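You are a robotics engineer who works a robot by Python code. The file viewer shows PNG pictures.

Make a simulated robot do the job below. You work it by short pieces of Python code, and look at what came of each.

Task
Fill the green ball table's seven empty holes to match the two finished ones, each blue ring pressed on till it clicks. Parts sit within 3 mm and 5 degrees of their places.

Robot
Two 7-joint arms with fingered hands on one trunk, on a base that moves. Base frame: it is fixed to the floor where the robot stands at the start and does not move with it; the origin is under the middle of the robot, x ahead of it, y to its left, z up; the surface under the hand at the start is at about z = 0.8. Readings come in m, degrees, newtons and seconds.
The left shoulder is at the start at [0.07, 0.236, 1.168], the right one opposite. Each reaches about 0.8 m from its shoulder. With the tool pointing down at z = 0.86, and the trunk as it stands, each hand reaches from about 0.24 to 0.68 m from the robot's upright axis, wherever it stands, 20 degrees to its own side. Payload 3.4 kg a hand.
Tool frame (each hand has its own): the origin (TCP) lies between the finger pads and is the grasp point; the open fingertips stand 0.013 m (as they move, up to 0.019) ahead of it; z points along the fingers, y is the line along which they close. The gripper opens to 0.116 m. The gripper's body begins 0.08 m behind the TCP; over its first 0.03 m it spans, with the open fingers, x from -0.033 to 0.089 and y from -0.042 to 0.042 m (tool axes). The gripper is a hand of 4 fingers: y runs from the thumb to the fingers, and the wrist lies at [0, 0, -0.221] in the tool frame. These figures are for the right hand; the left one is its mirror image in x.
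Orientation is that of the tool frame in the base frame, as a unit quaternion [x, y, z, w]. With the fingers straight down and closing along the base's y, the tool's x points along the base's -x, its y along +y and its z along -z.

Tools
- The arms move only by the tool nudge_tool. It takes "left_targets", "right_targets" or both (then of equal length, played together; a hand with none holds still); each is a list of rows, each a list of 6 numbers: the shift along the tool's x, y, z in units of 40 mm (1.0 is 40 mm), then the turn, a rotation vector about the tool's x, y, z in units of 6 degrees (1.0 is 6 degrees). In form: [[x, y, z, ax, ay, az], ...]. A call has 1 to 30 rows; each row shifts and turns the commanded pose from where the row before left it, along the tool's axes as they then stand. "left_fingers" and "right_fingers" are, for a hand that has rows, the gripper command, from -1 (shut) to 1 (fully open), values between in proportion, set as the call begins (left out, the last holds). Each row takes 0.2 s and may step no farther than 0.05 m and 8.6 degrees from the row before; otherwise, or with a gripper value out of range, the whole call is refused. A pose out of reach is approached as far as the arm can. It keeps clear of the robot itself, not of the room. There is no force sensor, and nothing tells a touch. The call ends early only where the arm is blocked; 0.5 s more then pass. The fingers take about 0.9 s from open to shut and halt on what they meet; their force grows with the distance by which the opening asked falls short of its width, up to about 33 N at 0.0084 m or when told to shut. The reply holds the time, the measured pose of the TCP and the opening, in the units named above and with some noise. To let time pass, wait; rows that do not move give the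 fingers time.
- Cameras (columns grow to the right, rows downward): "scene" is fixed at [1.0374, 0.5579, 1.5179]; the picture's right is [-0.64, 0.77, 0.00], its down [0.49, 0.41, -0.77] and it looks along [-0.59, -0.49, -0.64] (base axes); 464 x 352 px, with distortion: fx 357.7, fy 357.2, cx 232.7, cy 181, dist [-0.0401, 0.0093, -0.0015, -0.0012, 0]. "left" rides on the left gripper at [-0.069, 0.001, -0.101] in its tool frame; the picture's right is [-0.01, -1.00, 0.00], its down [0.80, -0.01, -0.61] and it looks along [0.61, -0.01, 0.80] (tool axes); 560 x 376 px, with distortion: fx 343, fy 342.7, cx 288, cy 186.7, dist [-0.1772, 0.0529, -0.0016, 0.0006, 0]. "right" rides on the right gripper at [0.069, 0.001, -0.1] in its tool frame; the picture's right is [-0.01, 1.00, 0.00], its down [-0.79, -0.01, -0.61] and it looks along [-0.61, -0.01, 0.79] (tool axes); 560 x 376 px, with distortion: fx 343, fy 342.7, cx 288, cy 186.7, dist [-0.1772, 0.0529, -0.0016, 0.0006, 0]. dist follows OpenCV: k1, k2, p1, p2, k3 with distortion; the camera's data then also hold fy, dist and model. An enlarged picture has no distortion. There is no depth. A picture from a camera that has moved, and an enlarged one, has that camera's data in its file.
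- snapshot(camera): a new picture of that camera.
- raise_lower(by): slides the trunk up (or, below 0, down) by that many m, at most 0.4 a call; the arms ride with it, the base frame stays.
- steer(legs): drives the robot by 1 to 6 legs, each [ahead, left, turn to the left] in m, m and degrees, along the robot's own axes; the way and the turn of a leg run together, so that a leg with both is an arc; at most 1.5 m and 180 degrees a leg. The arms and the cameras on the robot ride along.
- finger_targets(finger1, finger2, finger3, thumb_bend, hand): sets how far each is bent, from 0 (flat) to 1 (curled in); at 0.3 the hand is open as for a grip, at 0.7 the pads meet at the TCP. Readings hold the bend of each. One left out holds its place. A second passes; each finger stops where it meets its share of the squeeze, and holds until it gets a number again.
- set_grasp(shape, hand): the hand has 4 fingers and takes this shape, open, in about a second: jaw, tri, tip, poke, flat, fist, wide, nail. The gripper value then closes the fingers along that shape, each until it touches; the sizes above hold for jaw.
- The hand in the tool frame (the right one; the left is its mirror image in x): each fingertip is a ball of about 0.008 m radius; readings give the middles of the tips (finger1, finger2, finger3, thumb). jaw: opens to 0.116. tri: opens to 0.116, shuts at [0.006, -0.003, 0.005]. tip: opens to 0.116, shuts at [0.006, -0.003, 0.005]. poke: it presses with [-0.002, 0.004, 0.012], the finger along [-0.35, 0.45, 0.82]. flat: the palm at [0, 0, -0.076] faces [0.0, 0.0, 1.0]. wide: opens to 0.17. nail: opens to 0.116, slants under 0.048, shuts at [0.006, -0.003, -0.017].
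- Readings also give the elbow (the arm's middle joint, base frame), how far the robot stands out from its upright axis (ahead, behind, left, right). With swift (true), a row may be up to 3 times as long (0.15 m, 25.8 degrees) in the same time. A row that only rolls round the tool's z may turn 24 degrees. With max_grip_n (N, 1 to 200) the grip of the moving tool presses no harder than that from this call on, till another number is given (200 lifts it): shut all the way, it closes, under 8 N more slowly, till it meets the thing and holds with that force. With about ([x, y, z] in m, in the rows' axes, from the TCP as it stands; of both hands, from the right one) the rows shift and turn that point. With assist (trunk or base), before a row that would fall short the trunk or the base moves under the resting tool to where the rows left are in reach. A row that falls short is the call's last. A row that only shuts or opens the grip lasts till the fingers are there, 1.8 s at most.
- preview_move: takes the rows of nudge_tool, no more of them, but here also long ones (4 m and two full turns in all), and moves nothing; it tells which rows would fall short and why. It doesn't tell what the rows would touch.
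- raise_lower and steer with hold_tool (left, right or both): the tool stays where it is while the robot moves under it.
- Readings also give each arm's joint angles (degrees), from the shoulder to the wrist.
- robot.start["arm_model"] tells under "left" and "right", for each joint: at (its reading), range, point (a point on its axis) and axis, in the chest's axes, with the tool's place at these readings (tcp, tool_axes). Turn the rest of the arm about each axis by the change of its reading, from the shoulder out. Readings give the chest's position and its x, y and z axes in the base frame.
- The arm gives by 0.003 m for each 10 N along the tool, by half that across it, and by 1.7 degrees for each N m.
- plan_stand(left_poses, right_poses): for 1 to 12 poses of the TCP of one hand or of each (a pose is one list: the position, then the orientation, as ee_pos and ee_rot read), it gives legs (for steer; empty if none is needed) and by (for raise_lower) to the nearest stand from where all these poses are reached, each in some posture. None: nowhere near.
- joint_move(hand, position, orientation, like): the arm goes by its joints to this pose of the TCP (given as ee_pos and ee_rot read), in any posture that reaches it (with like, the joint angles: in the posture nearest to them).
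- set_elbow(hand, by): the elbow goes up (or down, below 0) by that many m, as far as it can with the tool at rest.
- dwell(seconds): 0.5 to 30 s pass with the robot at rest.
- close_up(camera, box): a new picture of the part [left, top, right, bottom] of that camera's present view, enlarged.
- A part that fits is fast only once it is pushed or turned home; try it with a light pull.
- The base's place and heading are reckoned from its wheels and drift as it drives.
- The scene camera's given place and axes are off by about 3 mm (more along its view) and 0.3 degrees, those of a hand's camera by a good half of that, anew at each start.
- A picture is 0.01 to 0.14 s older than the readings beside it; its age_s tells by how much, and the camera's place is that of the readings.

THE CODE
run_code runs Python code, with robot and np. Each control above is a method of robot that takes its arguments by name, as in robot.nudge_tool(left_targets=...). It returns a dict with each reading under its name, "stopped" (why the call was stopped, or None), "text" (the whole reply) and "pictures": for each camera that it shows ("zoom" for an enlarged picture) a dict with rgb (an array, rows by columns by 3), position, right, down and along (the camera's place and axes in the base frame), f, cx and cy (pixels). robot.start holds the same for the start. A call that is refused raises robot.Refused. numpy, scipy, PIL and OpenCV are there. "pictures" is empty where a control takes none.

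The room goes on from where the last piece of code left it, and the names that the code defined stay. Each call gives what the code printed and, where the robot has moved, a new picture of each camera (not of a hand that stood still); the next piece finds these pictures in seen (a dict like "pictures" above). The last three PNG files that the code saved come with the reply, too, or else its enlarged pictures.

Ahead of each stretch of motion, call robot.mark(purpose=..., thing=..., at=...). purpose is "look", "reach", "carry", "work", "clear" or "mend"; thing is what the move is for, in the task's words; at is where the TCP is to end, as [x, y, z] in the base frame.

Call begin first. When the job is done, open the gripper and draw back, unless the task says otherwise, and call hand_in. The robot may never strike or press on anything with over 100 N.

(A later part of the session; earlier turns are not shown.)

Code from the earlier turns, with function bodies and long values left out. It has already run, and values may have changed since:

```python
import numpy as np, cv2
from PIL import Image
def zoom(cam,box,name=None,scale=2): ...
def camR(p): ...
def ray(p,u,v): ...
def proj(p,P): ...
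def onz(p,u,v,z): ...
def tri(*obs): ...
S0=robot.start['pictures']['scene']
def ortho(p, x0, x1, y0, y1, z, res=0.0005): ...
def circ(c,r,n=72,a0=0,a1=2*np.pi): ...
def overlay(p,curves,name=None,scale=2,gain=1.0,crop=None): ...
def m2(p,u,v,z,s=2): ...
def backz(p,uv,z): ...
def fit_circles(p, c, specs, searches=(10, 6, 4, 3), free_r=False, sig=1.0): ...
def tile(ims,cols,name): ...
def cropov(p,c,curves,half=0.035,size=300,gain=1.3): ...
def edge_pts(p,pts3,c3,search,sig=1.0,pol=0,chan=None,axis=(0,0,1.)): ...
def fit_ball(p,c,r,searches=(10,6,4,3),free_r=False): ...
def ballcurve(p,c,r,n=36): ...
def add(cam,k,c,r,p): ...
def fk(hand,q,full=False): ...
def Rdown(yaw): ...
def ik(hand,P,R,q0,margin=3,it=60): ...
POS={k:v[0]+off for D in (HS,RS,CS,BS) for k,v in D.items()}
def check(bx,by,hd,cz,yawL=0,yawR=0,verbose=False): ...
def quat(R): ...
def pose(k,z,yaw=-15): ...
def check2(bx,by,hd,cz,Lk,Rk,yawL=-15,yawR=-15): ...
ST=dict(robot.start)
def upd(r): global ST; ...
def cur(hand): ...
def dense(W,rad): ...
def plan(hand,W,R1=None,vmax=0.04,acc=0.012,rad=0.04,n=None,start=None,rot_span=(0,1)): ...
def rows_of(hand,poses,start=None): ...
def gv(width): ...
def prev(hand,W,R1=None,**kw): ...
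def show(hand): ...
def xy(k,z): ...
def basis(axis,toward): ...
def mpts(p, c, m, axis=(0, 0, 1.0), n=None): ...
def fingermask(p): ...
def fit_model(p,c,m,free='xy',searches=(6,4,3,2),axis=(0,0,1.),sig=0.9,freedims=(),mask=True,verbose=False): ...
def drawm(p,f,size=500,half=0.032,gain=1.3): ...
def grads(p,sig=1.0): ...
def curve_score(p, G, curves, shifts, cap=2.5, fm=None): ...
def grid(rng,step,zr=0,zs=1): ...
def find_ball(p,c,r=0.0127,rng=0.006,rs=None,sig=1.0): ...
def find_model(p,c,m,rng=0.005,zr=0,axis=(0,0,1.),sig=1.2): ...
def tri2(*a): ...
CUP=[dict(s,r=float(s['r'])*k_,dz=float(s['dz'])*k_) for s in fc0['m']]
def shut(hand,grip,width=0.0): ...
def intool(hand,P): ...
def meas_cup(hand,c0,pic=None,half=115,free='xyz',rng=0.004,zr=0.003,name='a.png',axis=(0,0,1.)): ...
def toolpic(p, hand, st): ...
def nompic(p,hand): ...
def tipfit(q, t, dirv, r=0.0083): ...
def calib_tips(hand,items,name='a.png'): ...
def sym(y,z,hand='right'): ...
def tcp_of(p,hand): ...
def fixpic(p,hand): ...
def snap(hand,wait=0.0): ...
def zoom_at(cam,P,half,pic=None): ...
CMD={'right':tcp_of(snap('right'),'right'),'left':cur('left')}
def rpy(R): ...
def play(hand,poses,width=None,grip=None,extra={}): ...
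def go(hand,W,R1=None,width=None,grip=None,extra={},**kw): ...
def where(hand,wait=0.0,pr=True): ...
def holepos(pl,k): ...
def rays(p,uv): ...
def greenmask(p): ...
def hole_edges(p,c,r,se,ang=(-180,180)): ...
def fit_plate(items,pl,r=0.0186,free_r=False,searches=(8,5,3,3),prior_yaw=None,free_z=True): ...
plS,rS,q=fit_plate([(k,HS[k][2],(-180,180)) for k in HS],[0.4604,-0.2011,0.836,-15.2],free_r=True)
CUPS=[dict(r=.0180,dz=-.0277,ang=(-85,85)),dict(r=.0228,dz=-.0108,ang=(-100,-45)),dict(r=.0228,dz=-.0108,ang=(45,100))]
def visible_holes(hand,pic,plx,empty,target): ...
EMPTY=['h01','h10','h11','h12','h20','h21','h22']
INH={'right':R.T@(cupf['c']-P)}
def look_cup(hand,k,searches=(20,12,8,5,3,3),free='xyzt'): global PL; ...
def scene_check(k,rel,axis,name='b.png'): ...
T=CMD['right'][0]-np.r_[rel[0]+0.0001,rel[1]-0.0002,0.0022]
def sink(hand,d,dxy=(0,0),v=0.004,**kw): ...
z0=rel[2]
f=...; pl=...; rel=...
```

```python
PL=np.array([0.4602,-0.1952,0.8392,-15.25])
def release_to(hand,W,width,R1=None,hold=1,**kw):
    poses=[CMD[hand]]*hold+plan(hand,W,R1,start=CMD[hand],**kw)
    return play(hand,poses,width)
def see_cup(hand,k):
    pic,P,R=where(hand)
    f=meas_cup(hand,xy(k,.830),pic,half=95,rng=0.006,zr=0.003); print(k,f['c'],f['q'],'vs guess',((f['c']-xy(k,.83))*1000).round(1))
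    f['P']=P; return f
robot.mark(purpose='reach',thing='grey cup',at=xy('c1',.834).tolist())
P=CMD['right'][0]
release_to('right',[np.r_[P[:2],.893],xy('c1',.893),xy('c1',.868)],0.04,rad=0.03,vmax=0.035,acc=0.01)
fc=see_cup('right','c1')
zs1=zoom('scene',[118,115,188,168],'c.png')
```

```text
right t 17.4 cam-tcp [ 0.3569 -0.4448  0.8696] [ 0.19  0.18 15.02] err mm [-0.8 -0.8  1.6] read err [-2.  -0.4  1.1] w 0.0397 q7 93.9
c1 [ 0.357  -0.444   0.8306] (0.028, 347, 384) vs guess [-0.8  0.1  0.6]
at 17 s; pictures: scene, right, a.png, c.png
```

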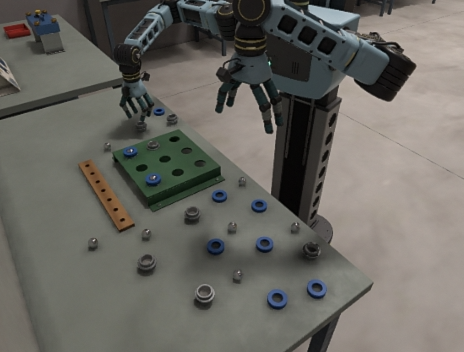

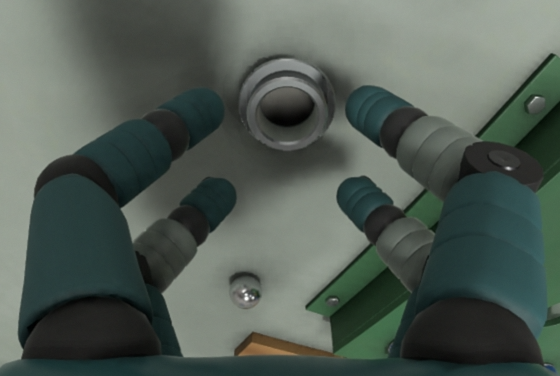

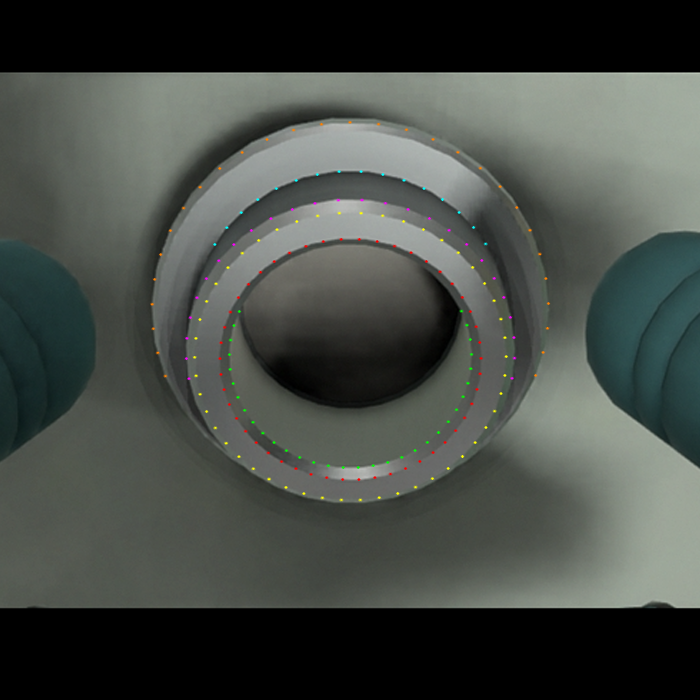

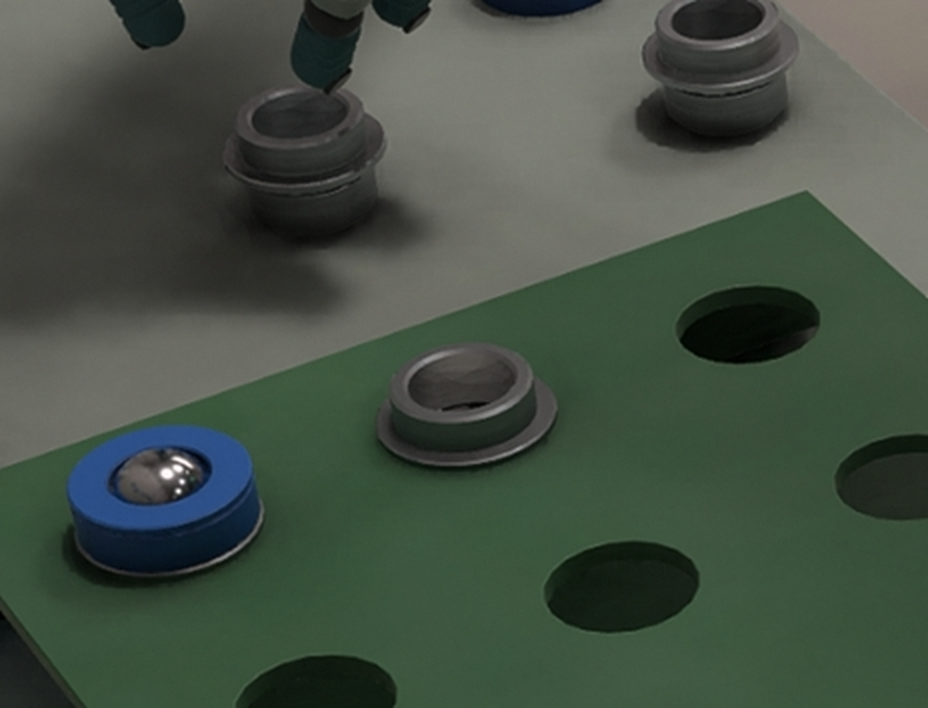

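```python
def grab_cup(hand,f):
    d=f['c']+[0,0,0.0035]-f['P']; P=CMD[hand][0]; T=P+d
    go(hand,[np.r_[T[:2],T[2]+0.012],T],width=0.034,acc=0.007,rad=0.01)
    shut(hand,15)
    pic,P,R=where(hand)
    g=meas_cup(hand,P+R@[0,0,.0035],pic,free='xyzt',name='b.png'); INH[hand]=R.T@(g['c']-P)
    print('held: tool',(INH[hand]*1000).round(1),'tilt',np.degrees(g['axis'][:2]).round(2),g['q'],ST[hand+'_fingertips'])
    return np.linalg.norm(g['axis'][:2])<0.035 and g['q'][1]>200 and 0.012<ST[hand+'_grip_width']<0.022
ERR={'right':np.array([-0.0003,-0.0008,0.0012]),'left':np.zeros(3)}
def carry_cup(hand,k,zc=0.905,via=(),R1=None):
    R=CMD[hand][1] if R1 is None else R1
    T=holepos(PL,k)+[0,0,0.036]-R@INH[hand]-ERR[hand]; P=CMD[hand][0]
    robot.mark(purpose='carry',thing='grey cup',at=(T-[0,0,.023]).tolist())
    go(hand,[np.r_[P[:2],zc]]+list(via)+[np.r_[T[:2],zc],T],R1,rad=0.03,vmax=0.035,acc=0.009)
    return look_cup(hand,k)
ok=grab_cup('right',fc)
if ok: f,pl,rel=carry_cup('right','h22'); scene_check('h22',rel,f['axis'],'c.png')
```

```text
right t 20.0 cam-tcp [ 0.3564 -0.4434  0.8333] [ 0.16  0.24 14.91] err mm [-1.4 -0.3  0.8] read err [-1.5 -0.5 -0. ] w 0.0139 q7 94.7
held: tool [-0.5  0.9  3.2] tilt [-0.32  0.07] (0.033, 294, 302) [[0.0189, 0.0165, 0.0052], [-0.0185, 0.0167, 0.005], [-0.019, -0.0167, 0.005], [0.0197, -0.0135, 0.0046]]
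right t 23.1 cam-tcp [ 0.3624 -0.2565  0.8775] [ 0.06  0.18 14.92] err mm [ 1.7 -0.1  0.3] read err [ 0.2 -0.8  0. ] w 0.0139 q7 131.3
cup tool [-0.4  1.1  3.1] tilt [-0.23  0.24] (0.031, 284, 298)
plate [  0.4607  -0.1943   0.8394 -15.2429] {'h10': (0, 0, None), 'h11': (102, 102, -0.03), 'h20': (56, 56, -0.06), 'h21': (32, 29, 0.01), 'h22': (30, 25, 0.19)}
rel mm [ 1.37  0.03 34.93]
at 23 s; pictures: scene, right, b.png, a.png, c.png
```

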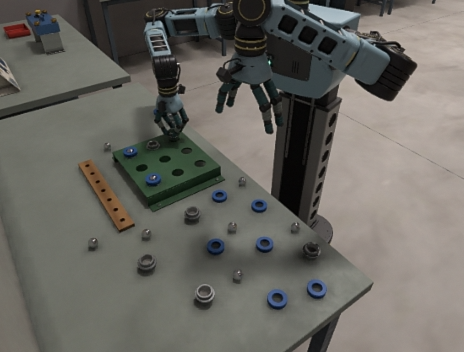

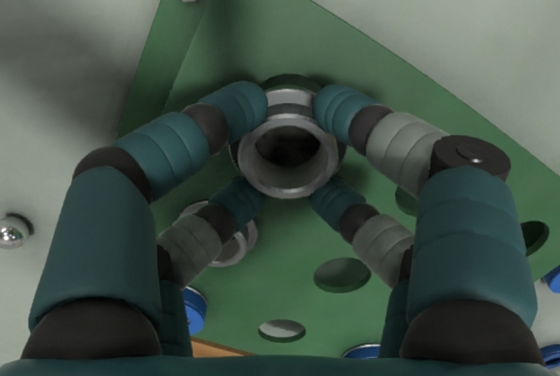

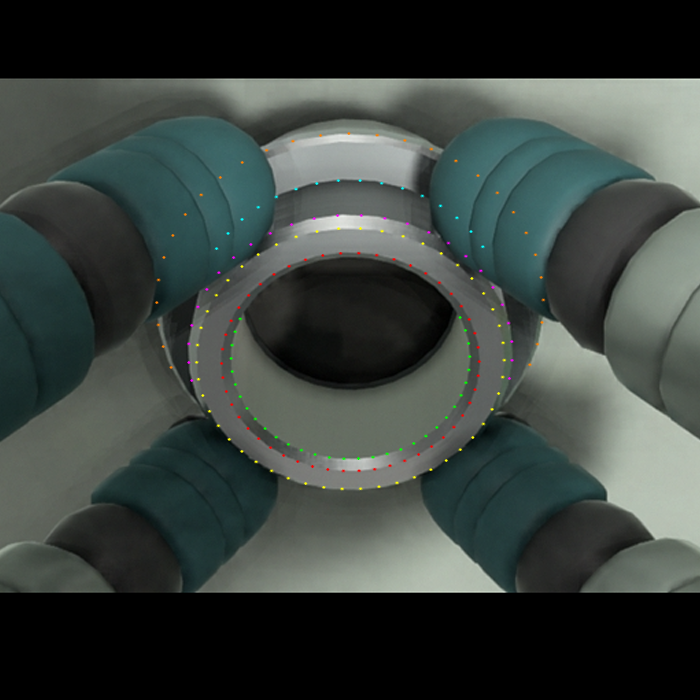

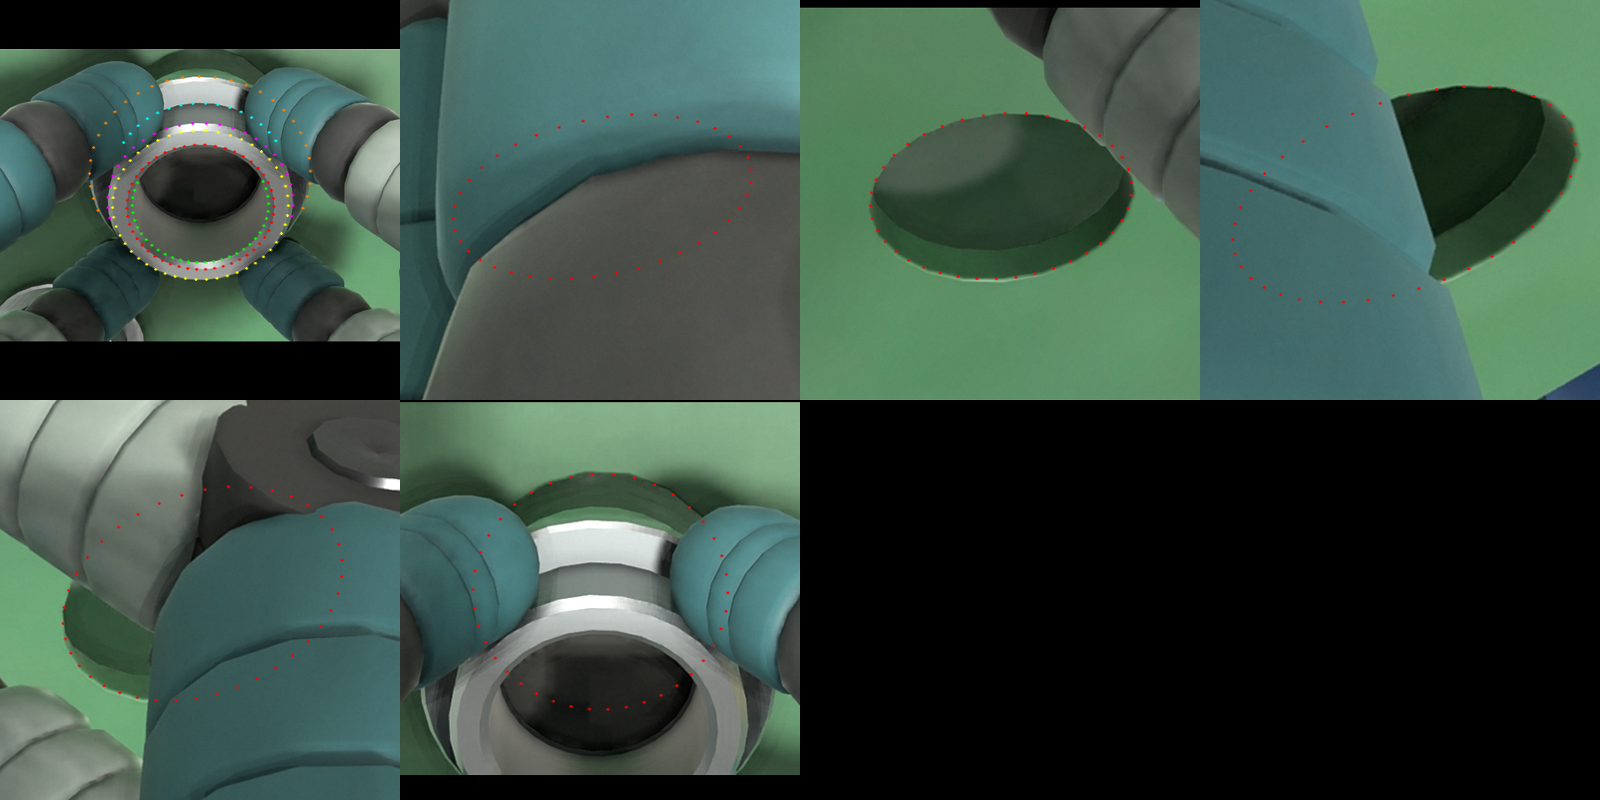

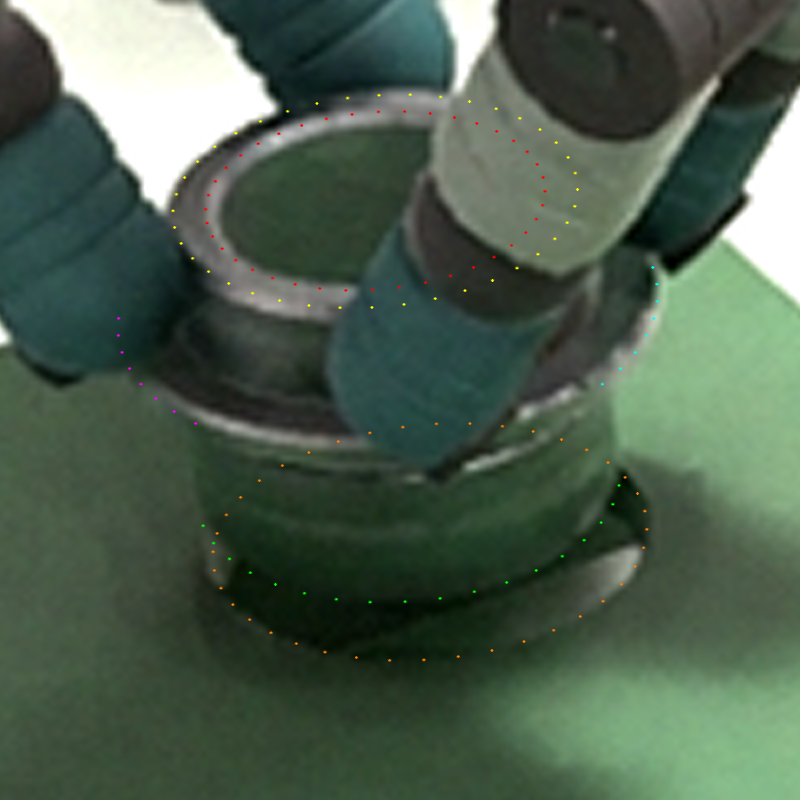

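```python
def insert_cup(hand,k,f,rel):
    P=CMD[hand][0]; dxy=-(rel[:2]-0.02*f['axis'][:2])
    A=P+np.r_[dxy,-(rel[2]-0.0315)]; B=P+np.r_[dxy,-(rel[2]-0.0255)]
    R=CMD[hand][1]
    play(hand,[((P+A)/2+np.r_[dxy*0.3,0],R),(A,R),(A+(B-A)*0.4,R),(B,R)])
    f2,pl,rel2=look_cup(hand,k,searches=(14,8,5,3,3))
    if rel2[2]<0.0272 and np.linalg.norm(f2['axis'][:2])<0.03:
        sink(hand,rel2[2]-0.0125,v=0.005); EMPTY.remove(k)
        pic,P,R=where(hand)
        g=meas_cup(hand,P+R@INH[hand],pic,free='xyzt',name='b.png',rng=0.003,zr=0.002)
        print('seated? tool',(R.T@(g['c']-P)*1000).round(1),'tilt',np.degrees(g['axis'][:2]).round(2),'rel',((g['c']-holepos(PL,k))*1000).round(1))
        return True
    print('NOT ENTERED'); return False
ok=insert_cup('right','h22',f,rel)
```

```text
right t 24.7 cam-tcp [ 0.3598 -0.257   0.8698] [ 0.13  0.15 14.82] err mm [ 0.4 -0.7  2.1] read err [-0.2 -0.1  1.1] w 0.0139 q7 131.5
cup tool [-0.4  1.1  3.1] tilt [-0.24  0.13] (0.029, 287, 299)
plate [  0.4605  -0.195    0.8403 -15.3663] {'h10': (0, 0, None), 'h11': (120, 120, -0.02), 'h20': (57, 56, -0.01), 'h21': (24, 22, 0.01), 'h22': (20, 17, -0.02)}
rel mm [-0.98 -0.11 26.35]
right t 25.9 cam-tcp [ 0.3596 -0.2579  0.8559] [ 0.12  0.25 14.92] err mm [ 0.3 -1.6  2. ] read err [-0.7 -0.1  1.2] w 0.0139 q7 131.3
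seated? tool [-0.4  1.1  3.1] tilt [-0.15  0.15] rel [-1.  -0.5 13.6]
at 26 s; pictures: scene, right, a.png, b.png
```

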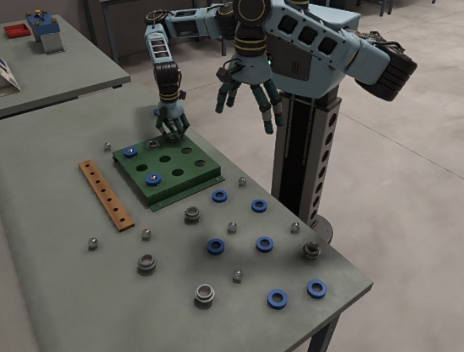

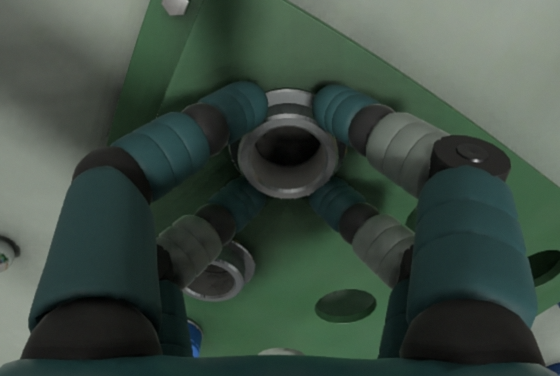

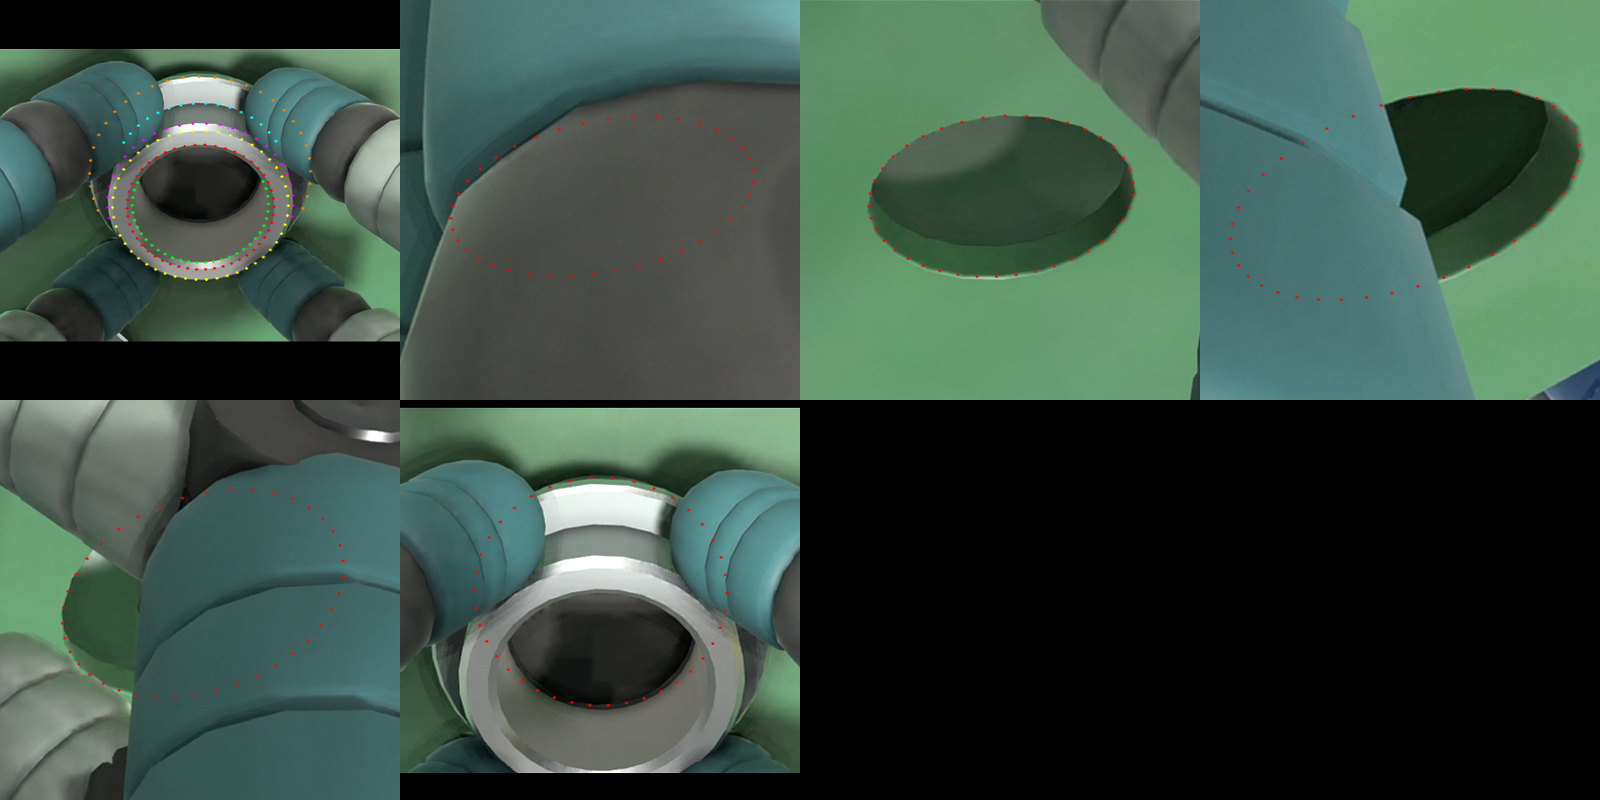

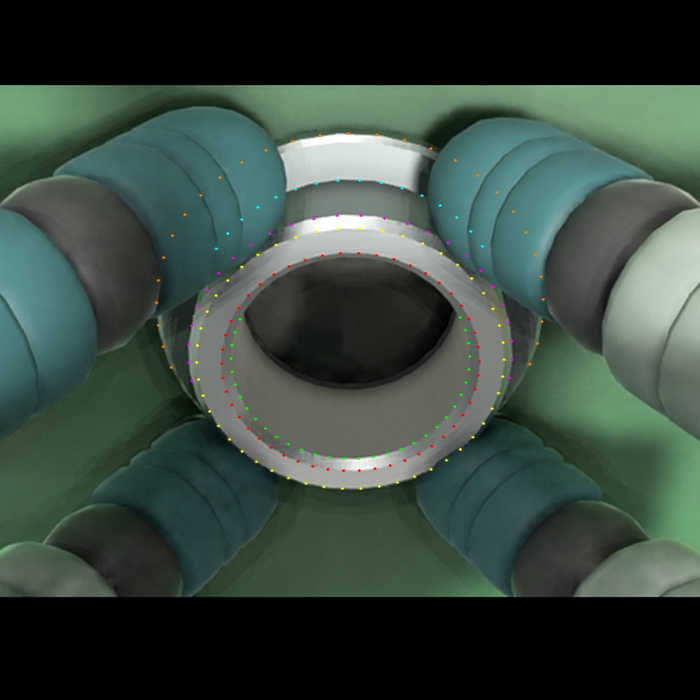

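```python
robot.mark(purpose='reach',thing='grey cup',at=xy('c2',.834).tolist())
P=CMD['right'][0]
release_to('right',[np.r_[P[:2],.89],xy('c2',.885),xy('c2',.866)],0.04,rad=0.025,vmax=0.035,acc=0.01)
fc=see_cup('right','c2'); show('right')
```

```text
right t 29.2 cam-tcp [ 0.2444 -0.3942  0.8659] [ 0.13  0.07 14.84] err mm [-0.4 -2.  -0.1] read err [-1.6 -1.4  0.6] w 0.0405 q7 101.6
c2 [ 0.2449 -0.393   0.8297] (0.031, 344, 378) vs guess [ 0.1 -0.8 -0.3]
right t 29.2 P [ 0.2432 -0.3936  0.8666] rpy [ 0.13  0.1  14.95] w 0.0405 q [66.4, 117.1, -90.9, 141.6, -100.9, 68.0, 101.6] chest [0.0027, -0.0001, 1.1675]
   tips [[0.0187, 0.0277, 0.0055], [-0.0193, 0.0277, 0.0048], [-0.0197, -0.0286, 0.0045], [0.0192, -0.0293, 0.0046]] bend [0.56, 0.56, 0.56, 0.56]
at 29 s; pictures: scene, right, a.png
```

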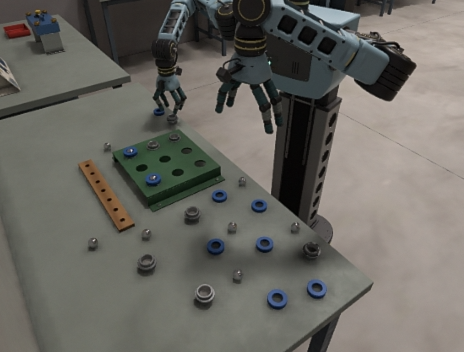

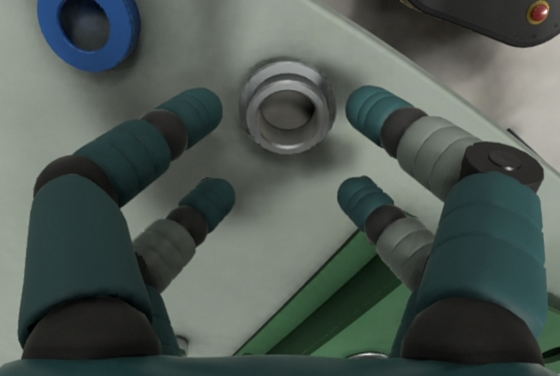

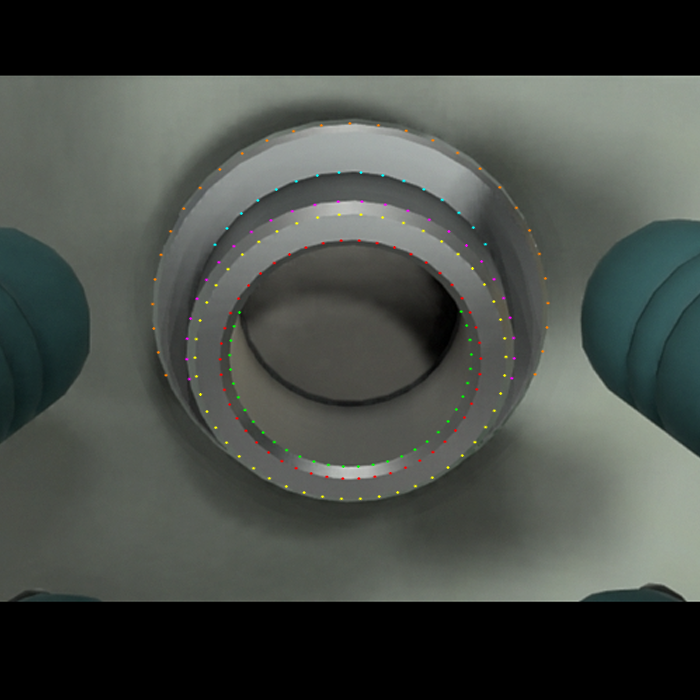

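```python
pr0=zoom_at('right',xy('r0',.81),80); Image.fromarray(cv2.resize(np.clip(pr0['rgb']*1.4,0,255).astype(np.uint8),None,fx=2,fy=2)).save('c.png')
def prev(hand,W,R1=None,**kw):
    rows=rows_of(hand,plan(hand,W,R1,start=CMD[hand],vmax=0.08,acc=0.08,**kw),CMD[hand])
    return robot.preview_move(**{hand+'_targets':rows})['text'].split('\n')[0]
t=prev('right',[xy('c2',.834),xy('c2',.88),[0.31,-0.31,0.9],xy('h21',.9),xy('h21',.875)],rad=0.005); print(t)
if 'every row' in t:
    ok=grab_cup('right',fc)
    if ok:
        hand='right';k='h21'; R=CMD[hand][1]; T=holepos(PL,k)+[0,0,0.036]-R@INH[hand]-ERR[hand]; P=CMD[hand][0]
        robot.mark(purpose='carry',thing='grey cup',at=(T-[0,0,.023]).tolist())
        go(hand,[np.r_[P[:2],.885],[0.31,-0.31,0.902],np.r_[T[:2],.902],T],rad=0.03,vmax=0.035,acc=0.009)
        f,pl,rel=look_cup(hand,k)
```

```text
every row is in reach
right t 32.0 cam-tcp [ 0.2436 -0.3915  0.8333] [ 0.21  0.26 14.84] err mm [-1.6 -0.5 -0. ] read err [-1.4  0.1  0.1] w 0.0172 q7 104.9
held: tool [ 1.3 -0.6  3. ] tilt [-0.19  0.1 ] (0.031, 291, 298) [[0.0195, 0.0167, 0.0052], [-0.0193, 0.0143, 0.0037], [-0.0188, -0.016, 0.0042], [0.0205, -0.0166, 0.0044]]
right t 35.6 cam-tcp [ 0.3838 -0.1725  0.8762] [ 0.05  0.22 14.92] err mm [-0.7 -0.1 -0.7] read err [-0.8 -0.5 -0.3] w 0.0159 q7 143.2
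cup tool [ 2.  -1.   3.1] tilt [-0.22  0.64] (0.026, 282, 291)
plate [  0.4594  -0.195    0.8389 -15.2072] {'h01': (40, 38, -0.03), 'h10': (95, 95, -0.07), 'h11': (61, 49, -0.1), 'h20': (33, 32, 0.03), 'h21': (33, 31, 0.11)}
rel mm [-0.13  0.02 34.23]
at 36 s; pictures: scene, right, c.png, b.png, a.png
```

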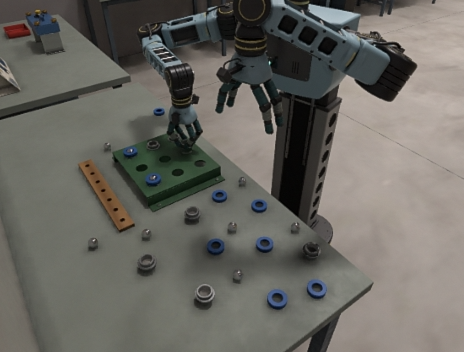

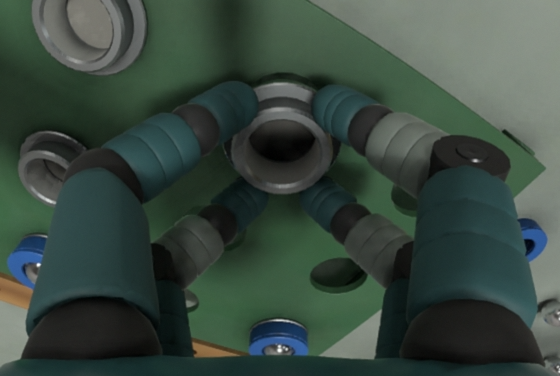

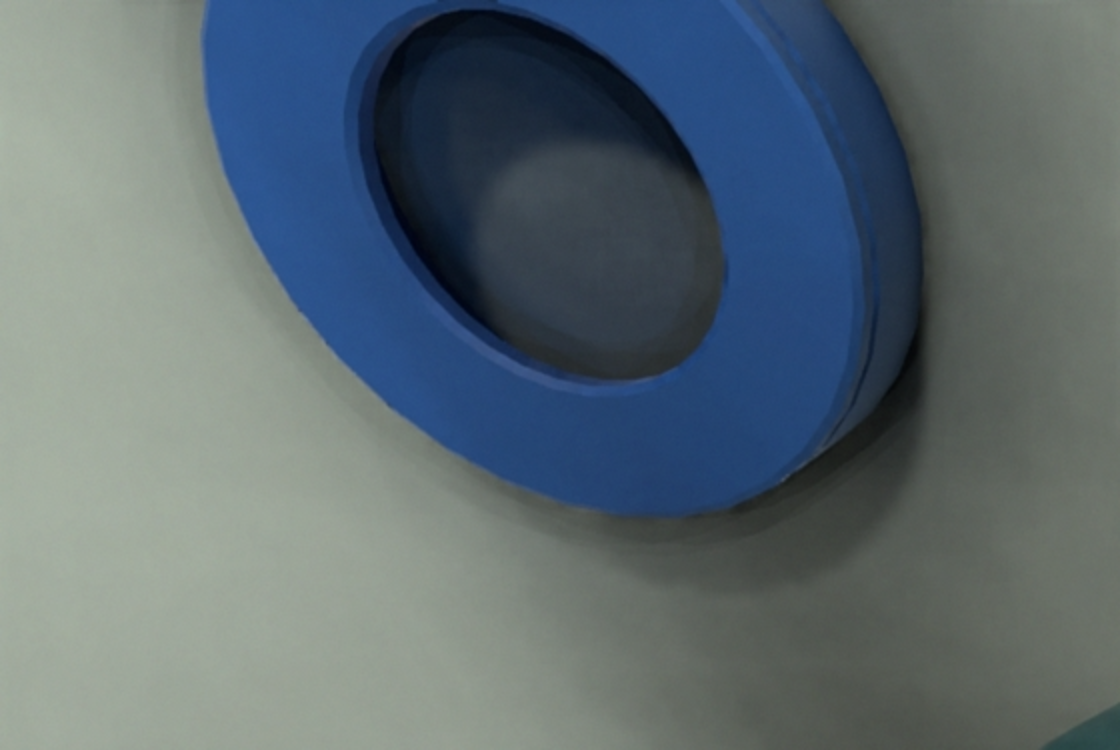

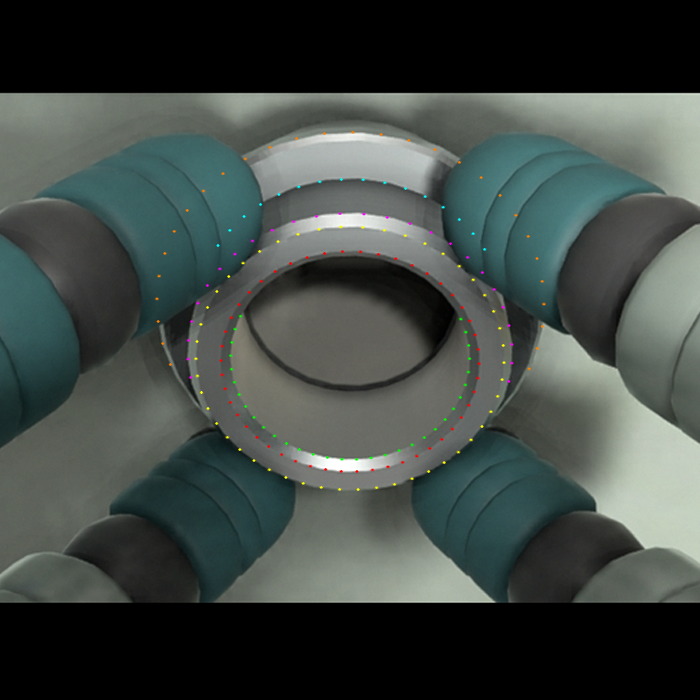

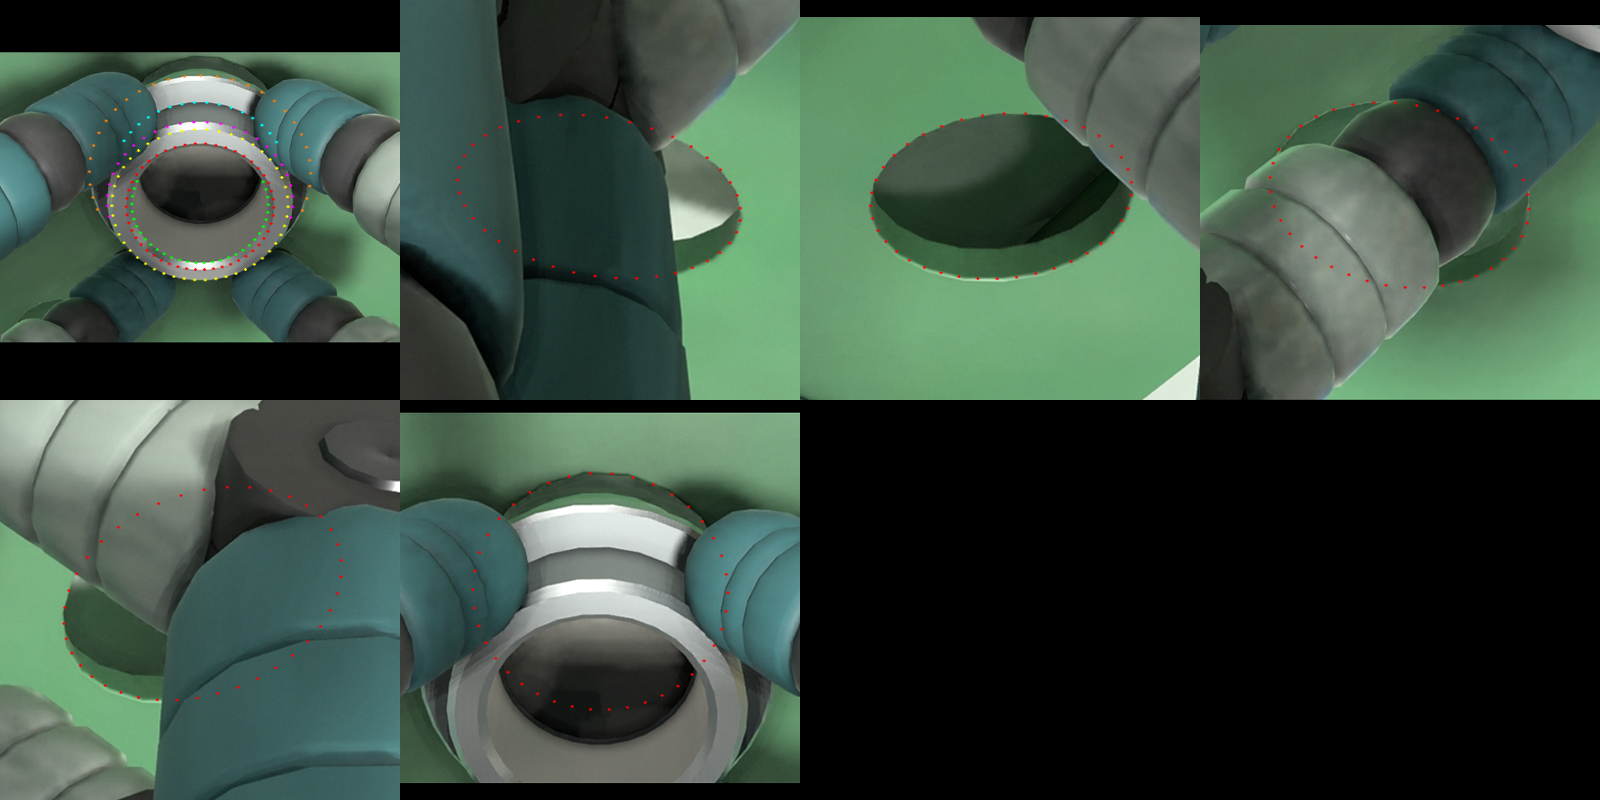

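```python
ok=insert_cup('right','h21',f,rel-np.array([0.0004,0,0]))
```

```text
right t 36.8 cam-tcp [ 0.3837 -0.173   0.8697] [ 0.12  0.15 14.98] err mm [-1.2 -0.8  1.5] read err [-1.7 -0.6  2.5] w 0.016 q7 143.3
cup tool [ 2.  -0.8  3.1] tilt [-0.35  0.8 ] (0.029, 289, 296)
plate [  0.4597  -0.1948   0.8387 -15.2444] {'h01': (39, 35, 0.02), 'h10': (111, 111, -0.05), 'h11': (65, 40, -0.0), 'h20': (35, 32, 0.03), 'h21': (26, 21, 0.05)}
rel mm [-0.46 -0.46 27.86]
NOT ENTERED
at 37 s; pictures: scene, right, a.png
```

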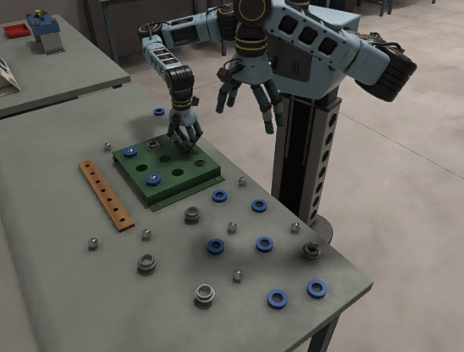

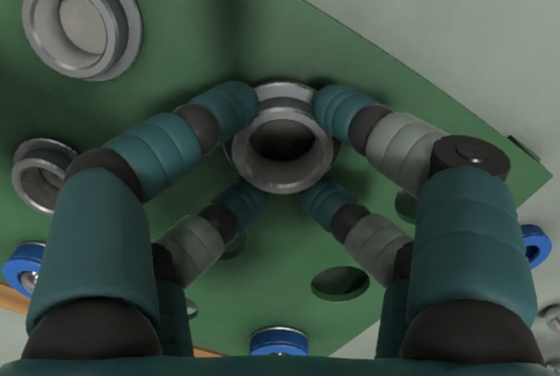

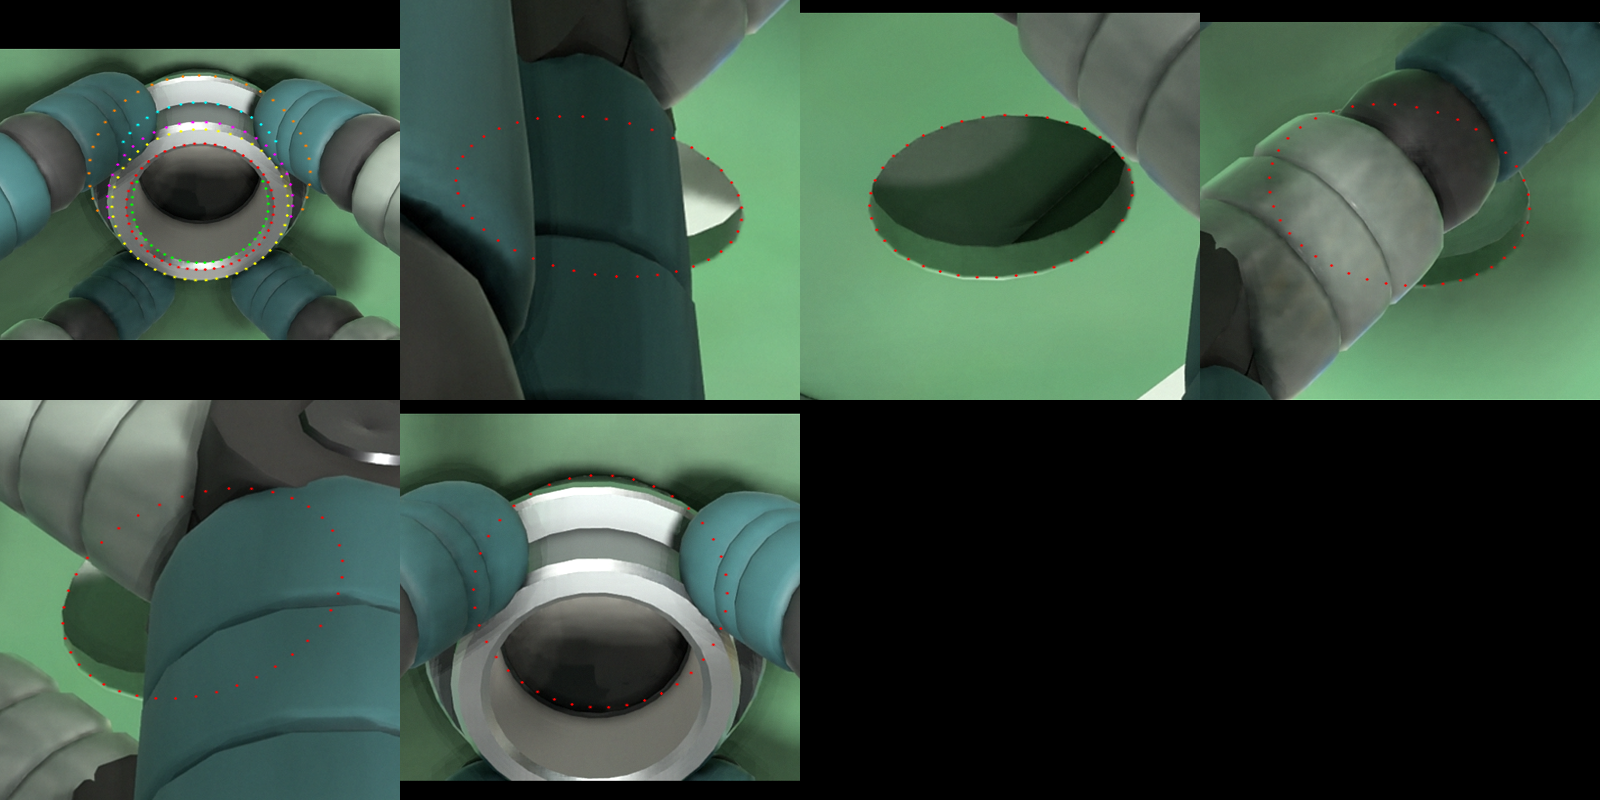

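```python
P=CMD['right'][0];R=CMD['right'][1]
play('right',[(P+[0.0003,0.0008,0],R),(P+[0.0003,0.0008,-0.002],R)])
f2,pl,rel2=look_cup('right','h21',searches=(14,8,5,3,3))
```

```text
right t 37.6 cam-tcp [ 0.3847 -0.1726  0.8659] [ 0.14  0.27 14.87] err mm [-0.4 -1.2 -0.3] read err [-0.9 -1.5  0.4] w 0.0158 q7 143.2
cup tool [ 2.  -0.6  3.2] tilt [-0.29  0.85] (0.033, 291, 297)
plate [  0.4596  -0.1945   0.838  -15.3112] {'h01': (36, 34, -0.0), 'h10': (120, 120, -0.06), 'h11': (55, 41, -0.07), 'h20': (33, 31, -0.0), 'h21': (26, 20, 0.03)}
rel mm [ 0.58 -0.41 24.75]
at 38 s; pictures: scene, right, a.png
```

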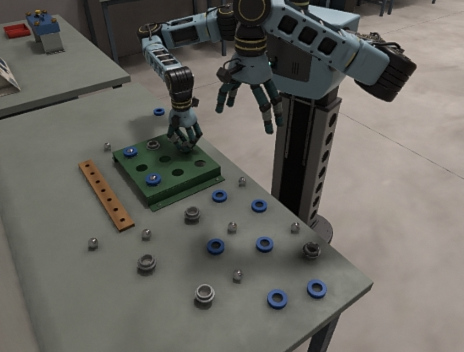

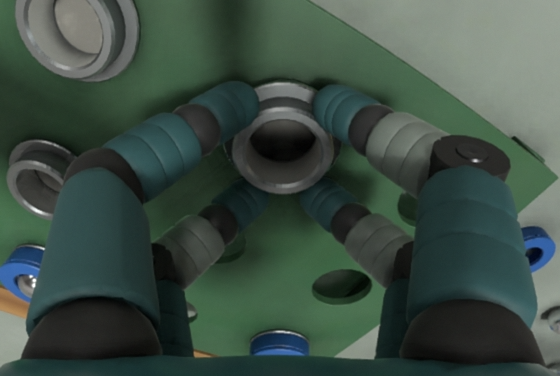

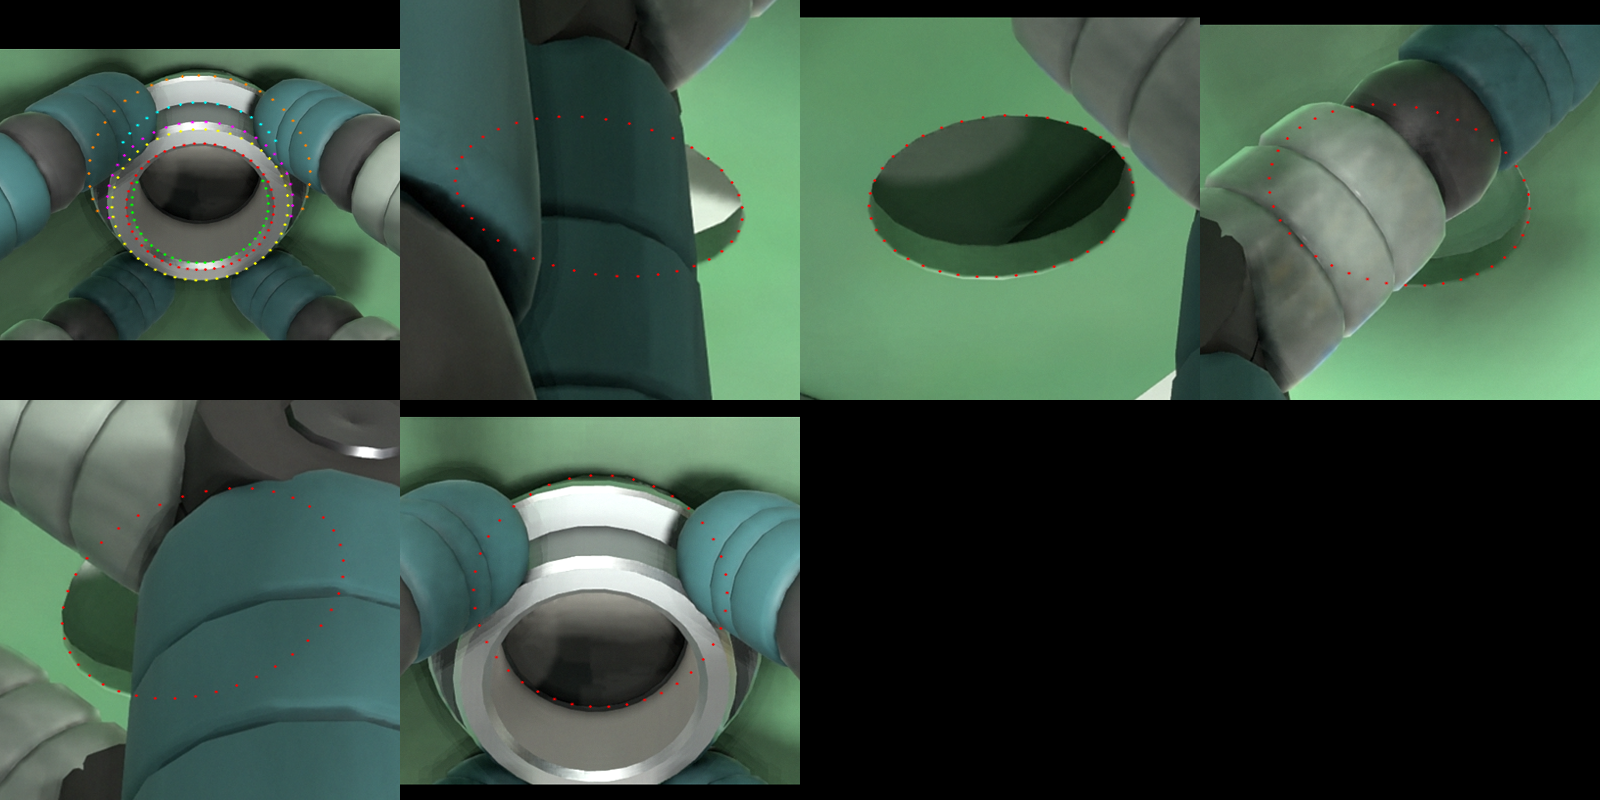

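```python
sink('right',rel2[2]-0.0125,v=0.005); EMPTY.remove('h21')
pic,P,R=where('right')
g=meas_cup('right',P+R@INH['right'],pic,free='xyzt',name=None,rng=0.003,zr=0.002)
print('tilt',np.degrees(g['axis'][:2]).round(2),'rel',((g['c']-holepos(pl,'h21'))*1000).round(1))
POS['b0']=np.array([0.514,-0.4368,0.814])
if (g['c']-holepos(pl,'h21'))[2]<0.0148:
    robot.mark(purpose='reach',thing='steel ball',at=xy('b0',.82).tolist())
    P=CMD['right'][0]
    release_to('right',[np.r_[P[:2],.90],xy('b0',.90)],0.04,rad=0.03,vmax=0.04,acc=0.01)
    r=upd(robot.set_grasp(shape='tri',hand='right')); show('right')
    go('right',[xy('b0',.855)],width=0.036,acc=0.008); show('right'); where('right')
    zs=zoom('scene',[72,105,142,165],'c.png')
```

```text
right t 38.8 cam-tcp [ 0.3852 -0.1724  0.8543] [ 0.16  0.1  14.95] err mm [-0.  -1.   0.3] read err [ 1.  -0.6  2. ] w 0.0158 q7 142.9
tilt [-0.38  0.61] rel [ 1.  -0.3 13.2]
right t 44.3 P [ 0.5136 -0.4386  0.9006] rpy [ 0.14  0.21 14.95] w 0.1148 q [75.8, 65.1, -78.4, 77.4, -95.4, 87.4, 87.0] chest [0.0045, -0.0002, 1.1681]
   tips [[0.0192, 0.0654, 0.0047], [-0.0188, 0.0661, 0.0052], [-0.0193, -0.0655, 0.0048], [0.0186, -0.0649, 0.005]] bend [0.31, 0.31, 0.31, 0.31]
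right t 46.0 P [ 0.5127 -0.4397  0.8547] rpy [ 0.14  0.21 14.95] w 0.032 q [71.2, 63.7, -79.7, 75.2, -96.2, 81.5, 86.4] chest [0.0045, -0.0002, 1.1681]
   tips [[0.0186, 0.0234, 0.0045], [-0.0193, 0.0236, 0.0043], [-0.0194, -0.0214, 0.0036], [0.0193, -0.0231, 0.0041]] bend [0.6, 0.6, 0.6, 0.59]
right t 46.0 cam-tcp [ 0.5152 -0.44    0.8554] [ 0.2   0.18 14.91] err mm [ 1.2 -3.2  0.4] read err [-1.3 -2.9 -0.3] w 0.032 q7 86.4
at 46 s; pictures: scene, right, c.png
```

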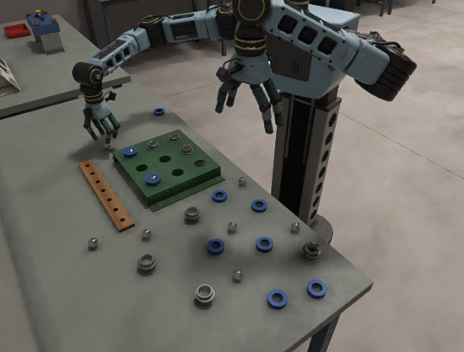

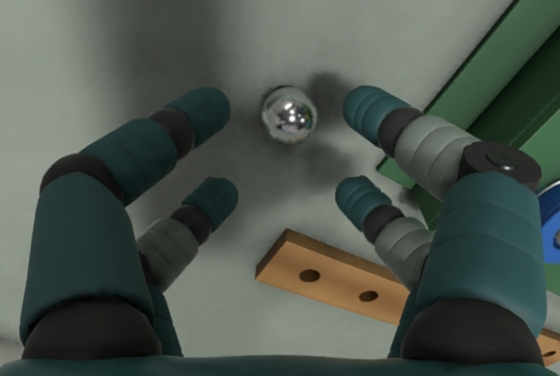

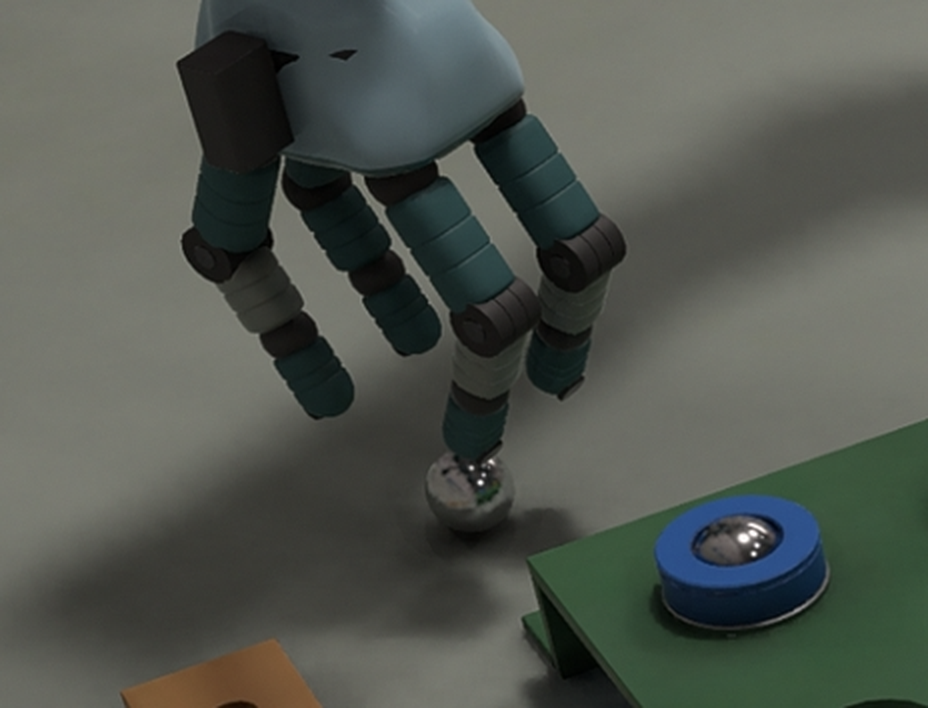

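```python
RB=0.01245
def meas_ball(hand,c0,pic,rng=0.006,zr=0.003,name='a.png',half=60):
    p=zoom_at(hand,c0,half,pic); c,_,s=find_ball(p,c0,RB,rng,sig=1.2)
    d=c-p['position']; d=d/d[2]; best=(c,s,0)
    for dz in np.arange(-zr,zr+1e-9,0.0005):
        cc,_,s=find_ball(p,c+d*dz,RB,0.0006,sig=1.2)
        if s>best[1]: best=(cc,s,dz)
    if name: Image.fromarray(cropov(p,best[0],[ballcurve(p,best[0],RB,60)],0.028,700)).save(name)
    return dict(cz=c,c=best[0],s=best[1],p=p)
pic,P,R=where('right')
b=meas_ball('right',xy('b0',.814),pic); print(b['cz'],b['c'],b['s'],'tool',R.T@(b['c']-P)); b['P']=P
```

```text
right t 46.0 cam-tcp [ 0.5152 -0.44    0.8554] [ 0.2   0.18 14.91] err mm [ 1.2 -3.2  0.4] read err [-1.3 -2.9 -0.3] w 0.032 q7 86.4
[ 0.5155 -0.438   0.814 ] [ 0.5152 -0.4381  0.8145] 0.8620956540107727 tool [-0.0006  0.0017  0.0409]
at 46 s; pictures: a.png
```

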